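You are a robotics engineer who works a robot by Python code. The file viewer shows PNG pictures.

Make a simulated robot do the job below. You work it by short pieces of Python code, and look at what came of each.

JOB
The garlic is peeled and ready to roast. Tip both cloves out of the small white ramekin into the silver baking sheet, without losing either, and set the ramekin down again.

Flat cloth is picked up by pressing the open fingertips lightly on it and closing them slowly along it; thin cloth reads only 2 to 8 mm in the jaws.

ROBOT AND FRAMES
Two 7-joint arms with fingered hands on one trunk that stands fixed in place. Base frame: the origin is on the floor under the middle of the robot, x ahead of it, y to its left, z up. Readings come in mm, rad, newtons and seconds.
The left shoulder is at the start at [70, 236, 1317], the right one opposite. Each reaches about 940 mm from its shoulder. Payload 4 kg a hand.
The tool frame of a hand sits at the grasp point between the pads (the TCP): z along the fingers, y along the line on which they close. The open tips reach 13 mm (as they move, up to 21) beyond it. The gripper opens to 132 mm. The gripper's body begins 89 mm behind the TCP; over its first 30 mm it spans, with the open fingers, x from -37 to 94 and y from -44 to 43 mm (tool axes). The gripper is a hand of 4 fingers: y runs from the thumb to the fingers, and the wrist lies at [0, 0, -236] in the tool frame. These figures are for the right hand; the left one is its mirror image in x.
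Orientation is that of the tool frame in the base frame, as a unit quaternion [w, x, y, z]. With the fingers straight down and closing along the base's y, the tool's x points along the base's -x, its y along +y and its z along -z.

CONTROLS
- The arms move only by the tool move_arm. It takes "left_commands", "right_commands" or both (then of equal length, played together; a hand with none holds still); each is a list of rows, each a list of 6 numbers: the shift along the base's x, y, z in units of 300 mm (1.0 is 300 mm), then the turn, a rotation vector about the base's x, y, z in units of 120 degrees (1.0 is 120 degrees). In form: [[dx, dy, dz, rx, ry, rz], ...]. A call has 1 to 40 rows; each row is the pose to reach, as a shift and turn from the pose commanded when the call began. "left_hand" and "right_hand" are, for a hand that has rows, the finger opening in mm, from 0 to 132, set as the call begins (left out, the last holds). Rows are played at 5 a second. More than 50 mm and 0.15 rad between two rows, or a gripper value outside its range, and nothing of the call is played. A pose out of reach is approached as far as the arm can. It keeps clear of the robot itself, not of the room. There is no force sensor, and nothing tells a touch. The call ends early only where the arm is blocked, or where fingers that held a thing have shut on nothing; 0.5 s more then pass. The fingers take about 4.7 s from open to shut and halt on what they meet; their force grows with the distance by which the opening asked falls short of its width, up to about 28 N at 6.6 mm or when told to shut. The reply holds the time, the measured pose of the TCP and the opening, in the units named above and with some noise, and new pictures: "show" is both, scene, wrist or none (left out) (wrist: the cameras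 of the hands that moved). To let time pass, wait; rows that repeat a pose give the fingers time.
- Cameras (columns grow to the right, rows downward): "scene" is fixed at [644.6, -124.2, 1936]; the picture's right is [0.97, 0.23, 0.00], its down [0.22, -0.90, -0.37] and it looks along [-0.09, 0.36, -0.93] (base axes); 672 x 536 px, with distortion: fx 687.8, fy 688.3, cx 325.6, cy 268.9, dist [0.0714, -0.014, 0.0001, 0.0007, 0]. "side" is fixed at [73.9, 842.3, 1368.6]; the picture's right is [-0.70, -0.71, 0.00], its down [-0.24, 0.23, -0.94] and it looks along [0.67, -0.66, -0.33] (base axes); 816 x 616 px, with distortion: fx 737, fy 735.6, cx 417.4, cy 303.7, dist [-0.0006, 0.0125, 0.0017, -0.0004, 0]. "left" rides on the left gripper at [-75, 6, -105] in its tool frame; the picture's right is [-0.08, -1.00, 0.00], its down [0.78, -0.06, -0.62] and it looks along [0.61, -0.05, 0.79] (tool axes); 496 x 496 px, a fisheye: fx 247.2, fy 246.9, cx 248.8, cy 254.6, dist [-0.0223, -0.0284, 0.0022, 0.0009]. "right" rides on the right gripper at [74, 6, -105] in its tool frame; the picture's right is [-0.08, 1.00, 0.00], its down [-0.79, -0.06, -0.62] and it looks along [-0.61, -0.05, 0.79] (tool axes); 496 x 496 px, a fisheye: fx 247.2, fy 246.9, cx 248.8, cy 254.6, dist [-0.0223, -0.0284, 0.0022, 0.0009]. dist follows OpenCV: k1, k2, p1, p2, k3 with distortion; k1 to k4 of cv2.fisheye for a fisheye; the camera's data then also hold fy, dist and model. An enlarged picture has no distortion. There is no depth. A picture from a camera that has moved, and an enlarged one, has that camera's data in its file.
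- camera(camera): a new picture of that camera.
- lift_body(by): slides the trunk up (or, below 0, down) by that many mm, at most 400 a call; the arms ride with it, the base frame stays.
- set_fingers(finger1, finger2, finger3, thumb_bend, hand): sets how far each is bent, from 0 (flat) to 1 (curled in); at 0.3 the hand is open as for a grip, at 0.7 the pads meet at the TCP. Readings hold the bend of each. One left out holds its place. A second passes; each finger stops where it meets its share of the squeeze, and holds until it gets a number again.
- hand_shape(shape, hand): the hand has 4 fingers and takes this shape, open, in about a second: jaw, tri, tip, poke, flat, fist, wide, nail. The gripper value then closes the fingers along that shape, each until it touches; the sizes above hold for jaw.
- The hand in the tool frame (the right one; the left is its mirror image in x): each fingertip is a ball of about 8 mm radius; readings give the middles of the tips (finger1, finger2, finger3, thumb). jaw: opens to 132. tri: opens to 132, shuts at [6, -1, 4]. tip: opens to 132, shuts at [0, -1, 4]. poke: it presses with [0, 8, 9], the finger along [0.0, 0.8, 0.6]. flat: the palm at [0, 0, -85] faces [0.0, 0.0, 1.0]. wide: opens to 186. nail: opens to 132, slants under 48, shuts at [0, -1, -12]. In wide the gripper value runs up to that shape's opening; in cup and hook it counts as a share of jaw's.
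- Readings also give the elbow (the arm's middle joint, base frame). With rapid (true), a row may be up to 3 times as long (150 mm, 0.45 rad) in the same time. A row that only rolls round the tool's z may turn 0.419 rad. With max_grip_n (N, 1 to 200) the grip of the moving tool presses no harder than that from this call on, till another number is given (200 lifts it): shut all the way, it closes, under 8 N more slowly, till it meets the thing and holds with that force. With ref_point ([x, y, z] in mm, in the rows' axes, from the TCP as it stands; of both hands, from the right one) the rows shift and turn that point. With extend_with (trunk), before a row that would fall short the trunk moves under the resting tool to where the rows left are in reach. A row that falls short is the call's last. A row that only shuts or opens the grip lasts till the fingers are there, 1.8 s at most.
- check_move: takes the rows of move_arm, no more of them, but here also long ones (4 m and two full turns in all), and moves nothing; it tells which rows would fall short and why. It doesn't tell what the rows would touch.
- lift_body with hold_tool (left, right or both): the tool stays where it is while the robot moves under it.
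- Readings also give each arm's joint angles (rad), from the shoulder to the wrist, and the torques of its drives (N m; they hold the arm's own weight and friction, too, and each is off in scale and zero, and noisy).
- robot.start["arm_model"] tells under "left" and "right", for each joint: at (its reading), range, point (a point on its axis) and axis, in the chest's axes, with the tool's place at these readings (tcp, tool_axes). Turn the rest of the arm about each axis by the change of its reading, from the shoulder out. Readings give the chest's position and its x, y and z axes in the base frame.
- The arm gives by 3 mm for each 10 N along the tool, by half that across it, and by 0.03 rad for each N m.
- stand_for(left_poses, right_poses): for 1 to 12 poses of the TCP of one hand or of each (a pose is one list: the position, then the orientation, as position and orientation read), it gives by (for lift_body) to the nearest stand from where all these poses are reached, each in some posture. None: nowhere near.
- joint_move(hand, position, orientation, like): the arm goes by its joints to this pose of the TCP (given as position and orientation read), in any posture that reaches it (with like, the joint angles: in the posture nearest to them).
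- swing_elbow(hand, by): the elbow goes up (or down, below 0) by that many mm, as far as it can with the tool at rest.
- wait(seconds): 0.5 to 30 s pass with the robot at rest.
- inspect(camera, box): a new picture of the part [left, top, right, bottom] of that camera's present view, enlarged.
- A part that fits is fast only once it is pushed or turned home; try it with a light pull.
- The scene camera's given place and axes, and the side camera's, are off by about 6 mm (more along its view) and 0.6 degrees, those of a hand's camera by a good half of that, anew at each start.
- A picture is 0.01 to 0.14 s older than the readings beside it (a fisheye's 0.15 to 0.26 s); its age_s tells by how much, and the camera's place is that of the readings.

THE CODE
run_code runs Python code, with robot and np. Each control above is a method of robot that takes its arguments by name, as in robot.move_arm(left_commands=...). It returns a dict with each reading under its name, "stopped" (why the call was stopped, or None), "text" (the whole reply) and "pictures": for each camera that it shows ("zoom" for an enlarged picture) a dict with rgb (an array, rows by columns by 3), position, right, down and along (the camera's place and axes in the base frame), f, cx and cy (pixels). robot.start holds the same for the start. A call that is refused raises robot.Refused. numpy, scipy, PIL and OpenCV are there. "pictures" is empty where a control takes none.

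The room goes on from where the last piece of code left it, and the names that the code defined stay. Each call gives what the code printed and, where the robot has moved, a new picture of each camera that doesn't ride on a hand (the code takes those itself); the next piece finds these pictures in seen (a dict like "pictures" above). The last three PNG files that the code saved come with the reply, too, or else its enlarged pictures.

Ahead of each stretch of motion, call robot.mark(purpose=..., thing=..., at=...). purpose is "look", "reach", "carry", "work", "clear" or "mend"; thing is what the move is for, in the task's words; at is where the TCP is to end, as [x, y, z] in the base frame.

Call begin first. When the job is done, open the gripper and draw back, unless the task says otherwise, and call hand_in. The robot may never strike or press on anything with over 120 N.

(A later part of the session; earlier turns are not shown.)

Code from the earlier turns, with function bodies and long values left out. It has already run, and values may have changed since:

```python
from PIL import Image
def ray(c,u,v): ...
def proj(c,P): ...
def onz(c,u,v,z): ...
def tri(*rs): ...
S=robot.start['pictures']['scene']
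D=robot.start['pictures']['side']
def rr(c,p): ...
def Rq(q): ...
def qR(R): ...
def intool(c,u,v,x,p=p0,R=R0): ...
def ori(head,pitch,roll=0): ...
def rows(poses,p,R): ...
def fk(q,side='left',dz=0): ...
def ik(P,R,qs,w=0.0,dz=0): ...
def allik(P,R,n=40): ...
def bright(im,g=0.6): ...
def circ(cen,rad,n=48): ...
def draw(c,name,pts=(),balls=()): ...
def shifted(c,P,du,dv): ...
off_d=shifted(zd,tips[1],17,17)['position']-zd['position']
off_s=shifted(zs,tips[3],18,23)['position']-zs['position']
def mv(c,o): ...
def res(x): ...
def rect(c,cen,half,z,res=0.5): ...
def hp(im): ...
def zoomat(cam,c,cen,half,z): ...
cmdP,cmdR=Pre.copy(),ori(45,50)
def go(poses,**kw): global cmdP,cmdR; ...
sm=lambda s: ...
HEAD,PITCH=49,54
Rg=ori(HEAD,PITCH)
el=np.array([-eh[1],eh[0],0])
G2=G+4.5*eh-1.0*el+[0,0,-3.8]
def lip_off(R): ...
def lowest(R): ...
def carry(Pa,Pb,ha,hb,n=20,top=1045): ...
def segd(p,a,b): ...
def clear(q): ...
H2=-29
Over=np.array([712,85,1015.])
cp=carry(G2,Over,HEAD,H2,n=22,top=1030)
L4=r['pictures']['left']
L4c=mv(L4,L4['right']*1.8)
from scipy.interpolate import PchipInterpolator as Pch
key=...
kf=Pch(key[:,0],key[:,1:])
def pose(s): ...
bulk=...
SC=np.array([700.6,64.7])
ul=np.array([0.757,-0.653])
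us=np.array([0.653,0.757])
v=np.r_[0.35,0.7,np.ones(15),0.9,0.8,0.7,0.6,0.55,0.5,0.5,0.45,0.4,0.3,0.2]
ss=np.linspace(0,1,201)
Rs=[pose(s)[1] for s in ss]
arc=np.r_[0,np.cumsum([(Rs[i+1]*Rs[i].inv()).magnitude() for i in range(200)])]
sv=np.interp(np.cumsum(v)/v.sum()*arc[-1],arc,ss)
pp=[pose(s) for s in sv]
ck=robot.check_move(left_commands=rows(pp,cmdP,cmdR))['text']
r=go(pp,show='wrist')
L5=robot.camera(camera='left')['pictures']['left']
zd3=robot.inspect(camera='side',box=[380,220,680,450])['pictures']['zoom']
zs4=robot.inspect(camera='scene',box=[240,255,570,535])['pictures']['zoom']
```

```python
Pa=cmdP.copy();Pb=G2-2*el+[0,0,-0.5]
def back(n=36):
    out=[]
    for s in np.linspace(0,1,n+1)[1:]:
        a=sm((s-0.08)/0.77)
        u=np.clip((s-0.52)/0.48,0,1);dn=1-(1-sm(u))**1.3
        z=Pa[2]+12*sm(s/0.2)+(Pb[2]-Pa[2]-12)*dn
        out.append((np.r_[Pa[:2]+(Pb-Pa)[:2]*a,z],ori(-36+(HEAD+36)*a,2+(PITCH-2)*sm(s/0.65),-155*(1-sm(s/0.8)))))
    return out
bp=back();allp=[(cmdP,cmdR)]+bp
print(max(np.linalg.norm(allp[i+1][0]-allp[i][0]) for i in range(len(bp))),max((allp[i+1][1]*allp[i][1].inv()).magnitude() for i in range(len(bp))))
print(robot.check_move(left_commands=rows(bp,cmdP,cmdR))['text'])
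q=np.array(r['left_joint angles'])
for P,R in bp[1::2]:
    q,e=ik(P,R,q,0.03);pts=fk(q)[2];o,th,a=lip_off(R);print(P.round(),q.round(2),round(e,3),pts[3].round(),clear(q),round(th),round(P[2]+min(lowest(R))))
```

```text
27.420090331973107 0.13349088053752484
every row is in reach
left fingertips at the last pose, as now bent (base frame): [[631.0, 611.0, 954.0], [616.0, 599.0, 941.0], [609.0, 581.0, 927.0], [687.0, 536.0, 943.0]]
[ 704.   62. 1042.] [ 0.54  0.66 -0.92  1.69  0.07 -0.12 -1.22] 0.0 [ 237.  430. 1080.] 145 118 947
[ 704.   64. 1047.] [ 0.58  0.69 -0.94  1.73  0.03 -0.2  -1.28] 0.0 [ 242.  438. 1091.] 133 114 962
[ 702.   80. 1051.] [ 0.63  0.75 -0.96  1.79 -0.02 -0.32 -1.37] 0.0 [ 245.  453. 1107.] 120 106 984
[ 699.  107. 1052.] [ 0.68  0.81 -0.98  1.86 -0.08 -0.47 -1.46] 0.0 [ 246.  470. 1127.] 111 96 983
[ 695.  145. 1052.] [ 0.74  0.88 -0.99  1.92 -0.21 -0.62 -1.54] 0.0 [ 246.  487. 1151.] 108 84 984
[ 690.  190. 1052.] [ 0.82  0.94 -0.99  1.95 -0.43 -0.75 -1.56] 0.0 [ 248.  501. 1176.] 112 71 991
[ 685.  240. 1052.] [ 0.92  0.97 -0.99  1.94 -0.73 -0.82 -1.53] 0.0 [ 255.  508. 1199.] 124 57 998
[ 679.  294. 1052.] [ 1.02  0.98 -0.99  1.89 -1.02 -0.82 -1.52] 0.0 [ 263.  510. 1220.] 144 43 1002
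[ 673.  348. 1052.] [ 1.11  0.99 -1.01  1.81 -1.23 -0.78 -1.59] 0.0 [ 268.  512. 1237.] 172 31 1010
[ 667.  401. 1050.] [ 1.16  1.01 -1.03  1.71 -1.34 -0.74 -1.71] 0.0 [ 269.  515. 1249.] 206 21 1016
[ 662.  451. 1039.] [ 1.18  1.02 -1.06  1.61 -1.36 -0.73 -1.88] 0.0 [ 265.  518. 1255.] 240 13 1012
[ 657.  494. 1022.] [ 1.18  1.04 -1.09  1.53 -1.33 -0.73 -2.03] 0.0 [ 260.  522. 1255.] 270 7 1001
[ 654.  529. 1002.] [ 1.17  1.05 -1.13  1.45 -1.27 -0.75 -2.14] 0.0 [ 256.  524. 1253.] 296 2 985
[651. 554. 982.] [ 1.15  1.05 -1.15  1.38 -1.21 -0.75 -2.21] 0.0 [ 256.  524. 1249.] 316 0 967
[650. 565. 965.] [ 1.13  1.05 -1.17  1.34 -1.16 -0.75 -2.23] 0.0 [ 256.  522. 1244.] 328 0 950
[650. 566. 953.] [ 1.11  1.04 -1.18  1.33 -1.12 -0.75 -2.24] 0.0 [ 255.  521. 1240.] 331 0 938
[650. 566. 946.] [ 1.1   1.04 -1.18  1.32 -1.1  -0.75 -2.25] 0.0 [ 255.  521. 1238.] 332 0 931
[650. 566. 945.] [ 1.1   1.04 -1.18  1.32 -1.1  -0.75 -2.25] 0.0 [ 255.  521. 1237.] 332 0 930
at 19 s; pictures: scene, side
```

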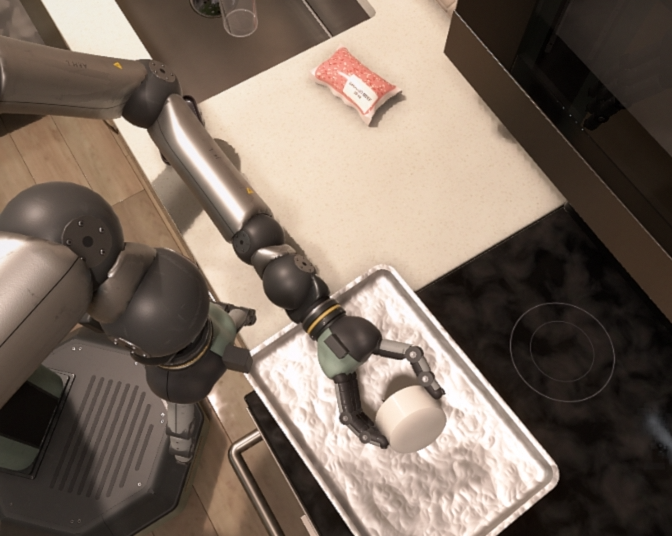

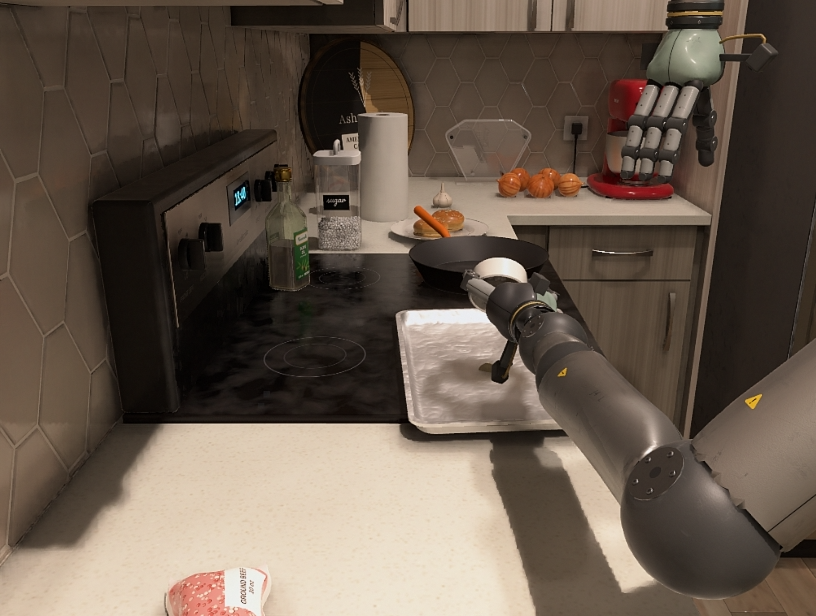

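```python
bp=back(34)
robot.mark(purpose='carry',thing='small white ramekin',at=Pb.round(1).tolist())
r=go(bp,show='wrist')
L6=r['pictures']['left'];Image.fromarray(L6['rgb']).resize((992,992),Image.BICUBIC).save('a.png')
zd4=robot.inspect(camera='side',box=[120,440,320,600])['pictures']['zoom'];Image.fromarray(bright(zd4['rgb'],.8)).save('b.png')
zs4=robot.inspect(camera='scene',box=[240,255,570,535])['pictures']['zoom'];Image.fromarray(zs4['rgb']).save('c.png')
```

```text
stopped: None
t: 25.8
left_position: [649.2, 565.1, 944.9]
left_orientation: [0.279, -0.393, 0.867, 0.127]
left_finger_gap: 73.3
left_shape: jaw
left_bend: [0.48, 0.46, 0.5, 0.48]
left_fingertips: [[-23.0, 43.7, 5.5], [-0.2, 47.6, 5.1], [23.4, 41.1, 5.3], [-0.4, -48.3, 2.7]]
left_joint angles: [1.079, 1.044, -1.154, 1.337, -1.11, -0.764, -2.246]
left_joint torques: [18.37, 6.82, 8.6, 1.5, 0.67, -0.7, 0.09]
left_elbow: [250.1, 521.0, 1237.6]
left joints allow a turn about the tool's z of: [0.873, -6.283]
trunk travel left (down, up): [-801.0, 139.0]
chest position: [5.6, 3.3, 1320.9]
chest axes: [[1.0, 0.0, -0.0037], [0.0, 1.0, -0.002], [0.0037, 0.002, 1.0]]
err [-0.527 -1.083 -0.104] [-0.003  0.004 -0.004]
at 26 s; pictures: scene, side, a.png, b.png, c.png
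```

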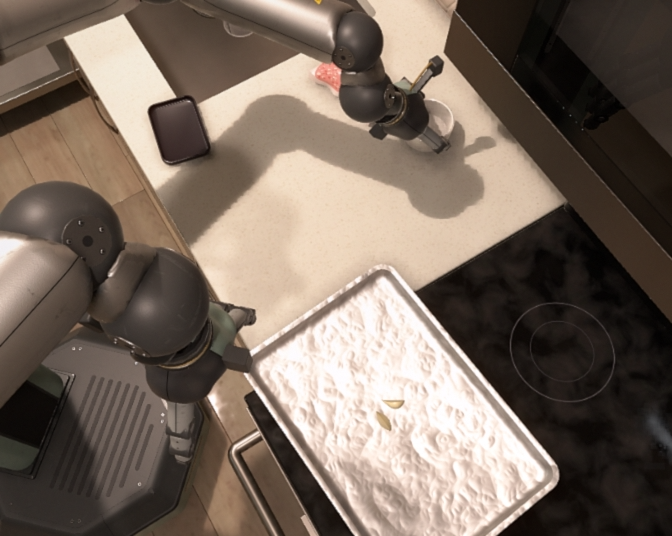

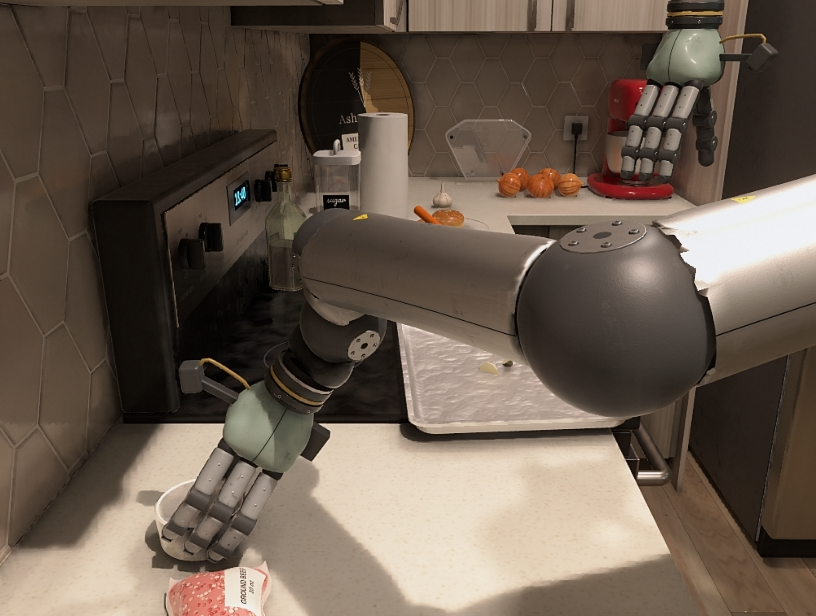

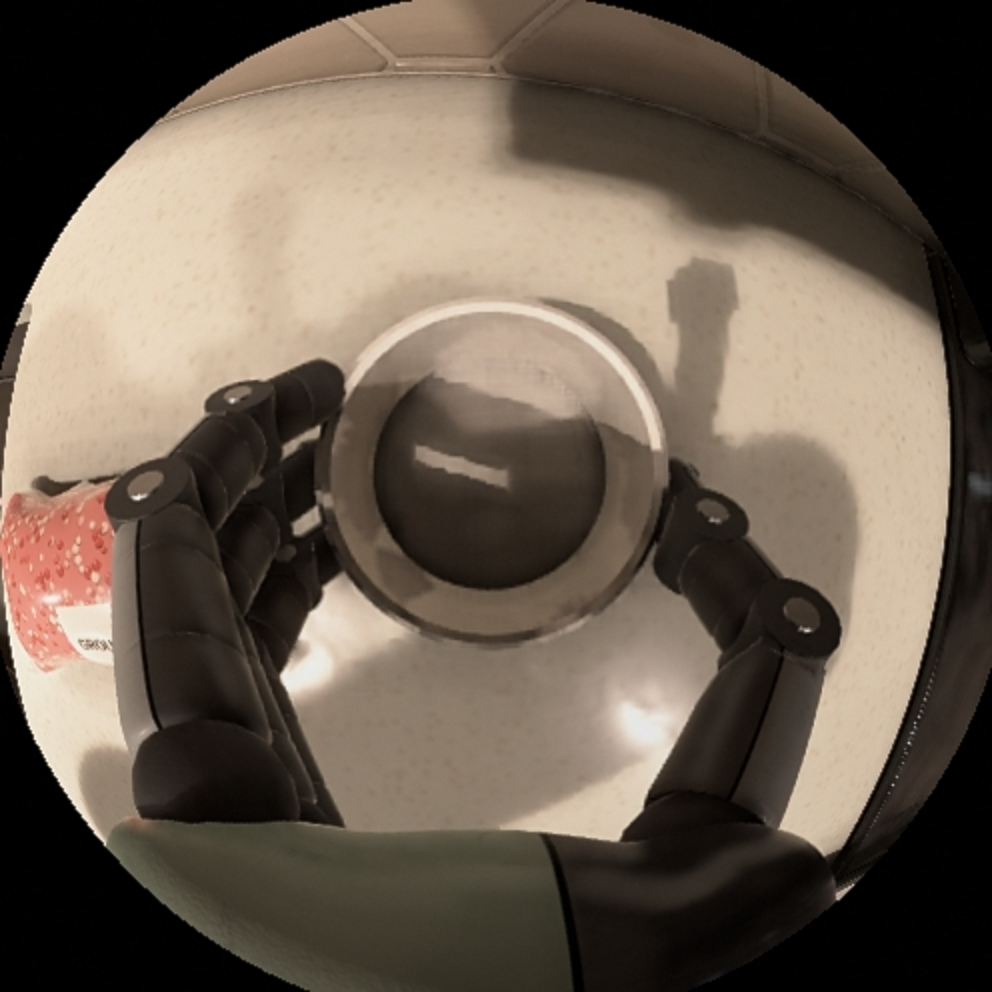

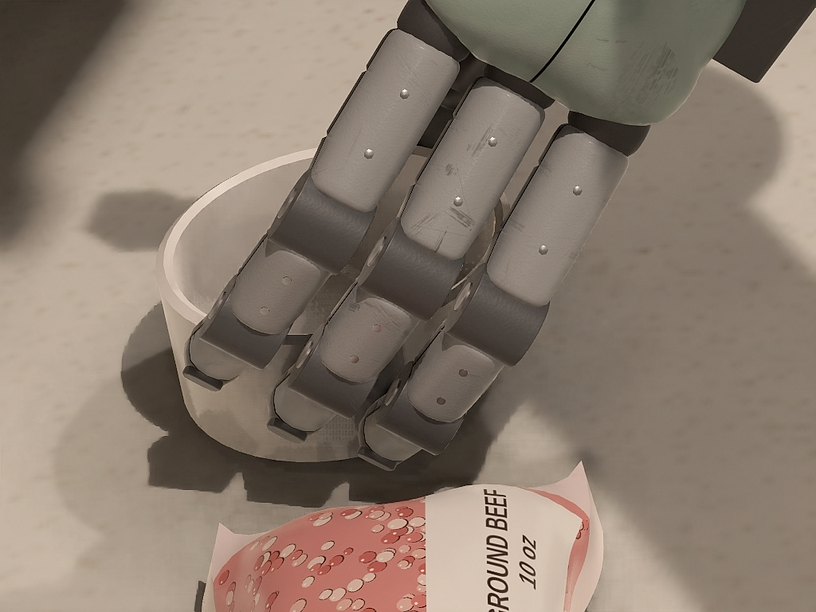

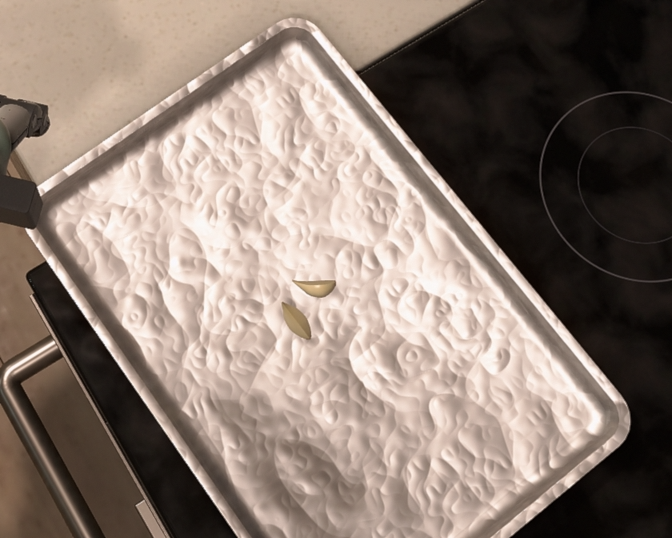

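```python
End=np.array([570,500,1090.])
rp=[]
for s in np.linspace(0,1,11)[1:]:
    a=sm(s);b=a**1.4
    rp.append((np.r_[Pb[:2]+(End-Pb)[:2]*b,Pb[2]+(End-Pb)[2]*a],ori(HEAD-17*sm((s-0.25)/0.75),PITCH)))
ck=robot.check_move(left_commands=rows(rp,cmdP,cmdR))['text'];print(ck)
assert ck.startswith('every')
robot.mark(purpose='clear',thing='small white ramekin',at=End.tolist())
r=go([(Pb,Rg)],left_hand=102)
assert r['left_finger_gap']>97
r=go(rp,show='wrist')
Image.fromarray(r['pictures']['left']['rgb']).resize((992,992),Image.BICUBIC).save('a.png')
Image.fromarray(robot.inspect(camera='side',box=[130,460,270,580])['pictures']['zoom']['rgb']).save('b.png')
Image.fromarray(robot.inspect(camera='scene',box=[240,255,570,535])['pictures']['zoom']['rgb']).save('c.png')
```

```text
every row is in reach
left fingertips at the last pose, as now bent (base frame): [[565.0, 549.0, 1099.0], [548.0, 541.0, 1086.0], [535.0, 526.0, 1072.0], [597.0, 460.0, 1088.0]]
stopped: None
t: 27.4
left_position: [649.1, 565.1, 945.2]
left_orientation: [0.279, -0.393, 0.867, 0.127]
left_finger_gap: 101.3
left_shape: jaw
left_bend: [0.39, 0.39, 0.39, 0.4]
left_fingertips: [[-23.2, 58.4, 5.0], [-0.4, 59.2, 5.0], [23.1, 59.1, 6.0], [0.1, -59.8, 4.2]]
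left_joint angles: [1.079, 1.044, -1.154, 1.337, -1.11, -0.764, -2.246]
left_joint torques: [17.79, 6.91, 8.1, 1.87, 0.66, -0.5, 0.02]
left_elbow: [250.1, 521.0, 1237.6]
left joints allow a turn about the tool's z of: [0.873, -6.283]
trunk travel left (down, up): [-801.0, 139.0]
chest position: [5.5, 3.1, 1320.9]
chest axes: [[1.0, 0.0, -0.0036], [0.0, 1.0, -0.0018], [0.0036, 0.0018, 1.0]]
err [-0.627 -1.083  0.196] [-0.003  0.004 -0.004]
stopped: None
t: 29.8
left_position: [569.4, 500.6, 1091.1]
left_orientation: [0.296, -0.263, 0.914, 0.086]
left_finger_gap: 101.4
left_shape: jaw
left_bend: [0.39, 0.39, 0.39, 0.4]
left_fingertips: [[-22.3, 58.9, 5.2], [-0.4, 59.2, 5.0], [23.1, 59.1, 6.0], [0.1, -59.8, 4.2]]
left_joint angles: [1.412, 1.328, -1.255, 1.932, -1.454, -0.552, -2.061]
left_joint torques: [13.71, 1.63, 8.95, 0.01, 0.42, -0.45, 0.06]
left_elbow: [186.8, 566.1, 1310.5]
left joints allow a turn about the tool's z of: [0.873, -5.061]
trunk travel left (down, up): [-801.0, 139.0]
chest position: [4.1, 2.9, 1321.7]
chest axes: [[1.0, 0.0, -0.0033], [0.0, 1.0, -0.0018], [0.0033, 0.0018, 1.0]]
err [-0.6  0.6  1.1] [0.    0.002 0.002]
at 30 s; pictures: scene, side, a.png, b.png, c.png
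```

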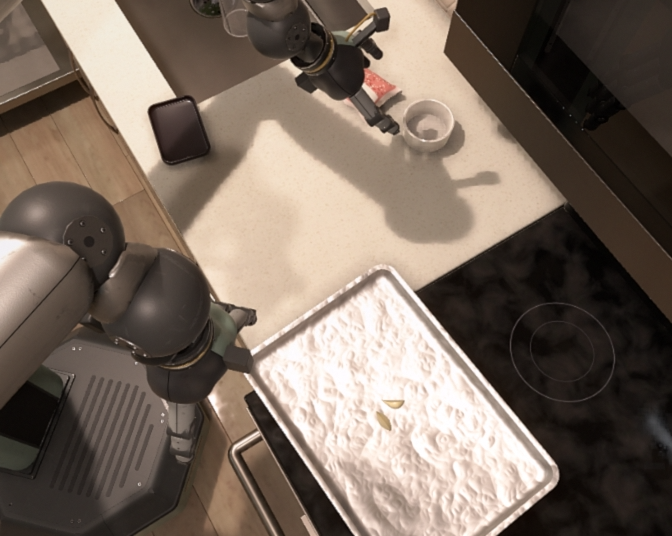

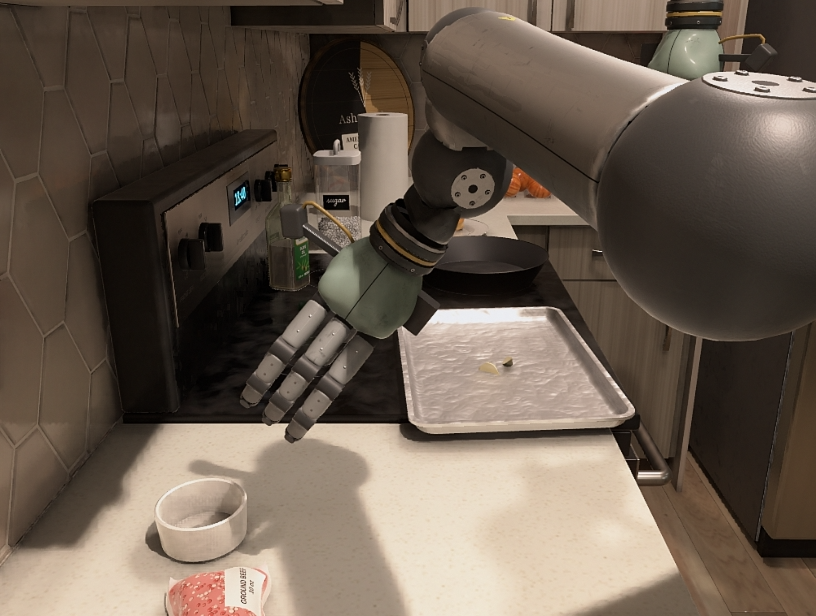

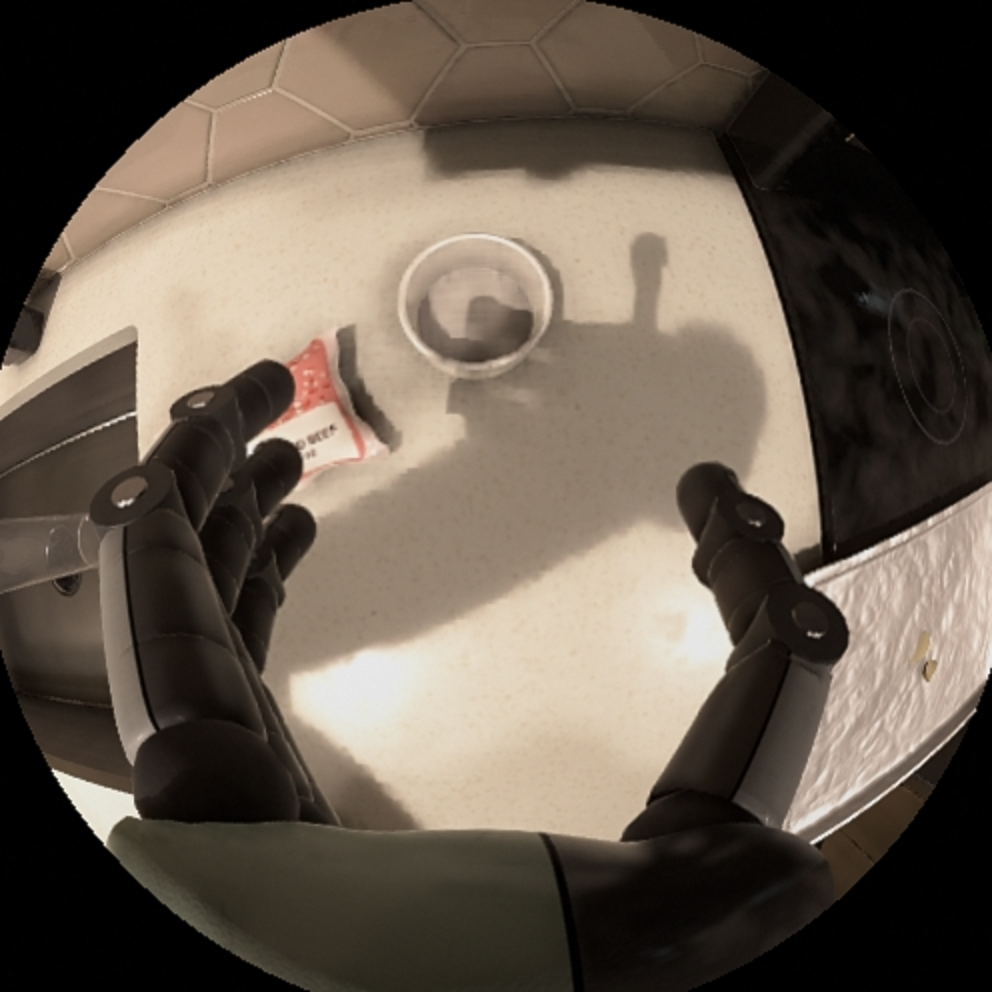

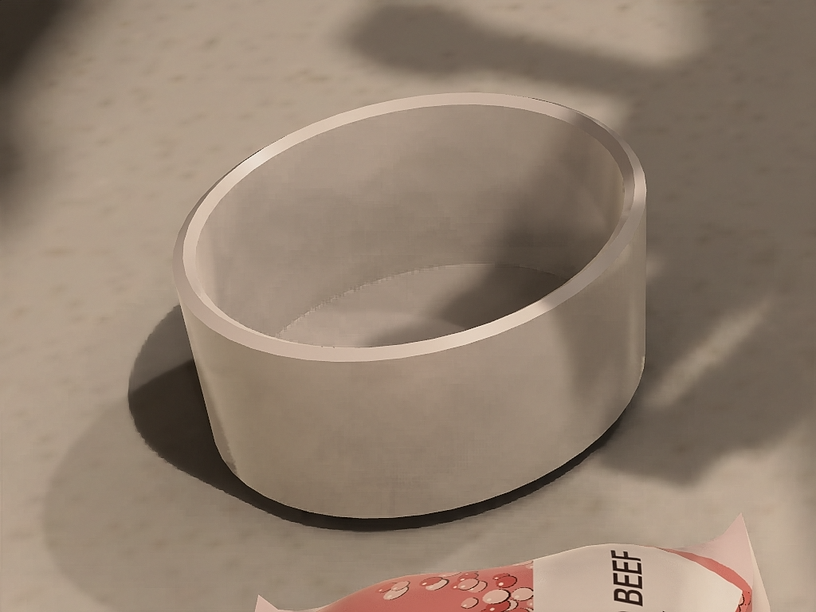

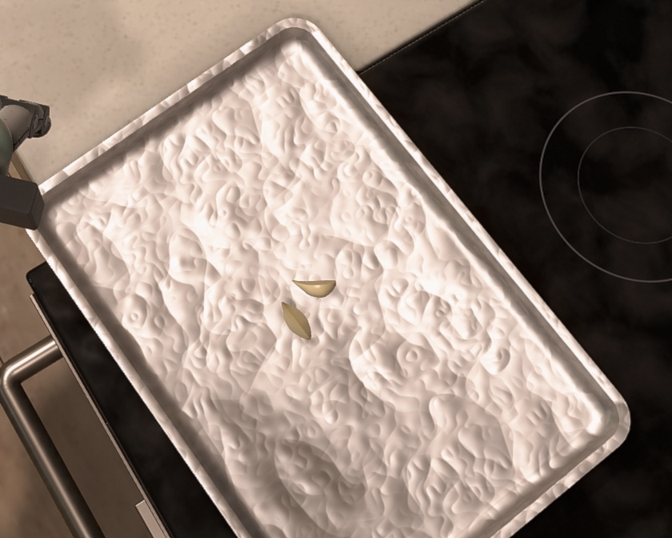

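Request:
hand_in()

```text
Handed in.
```

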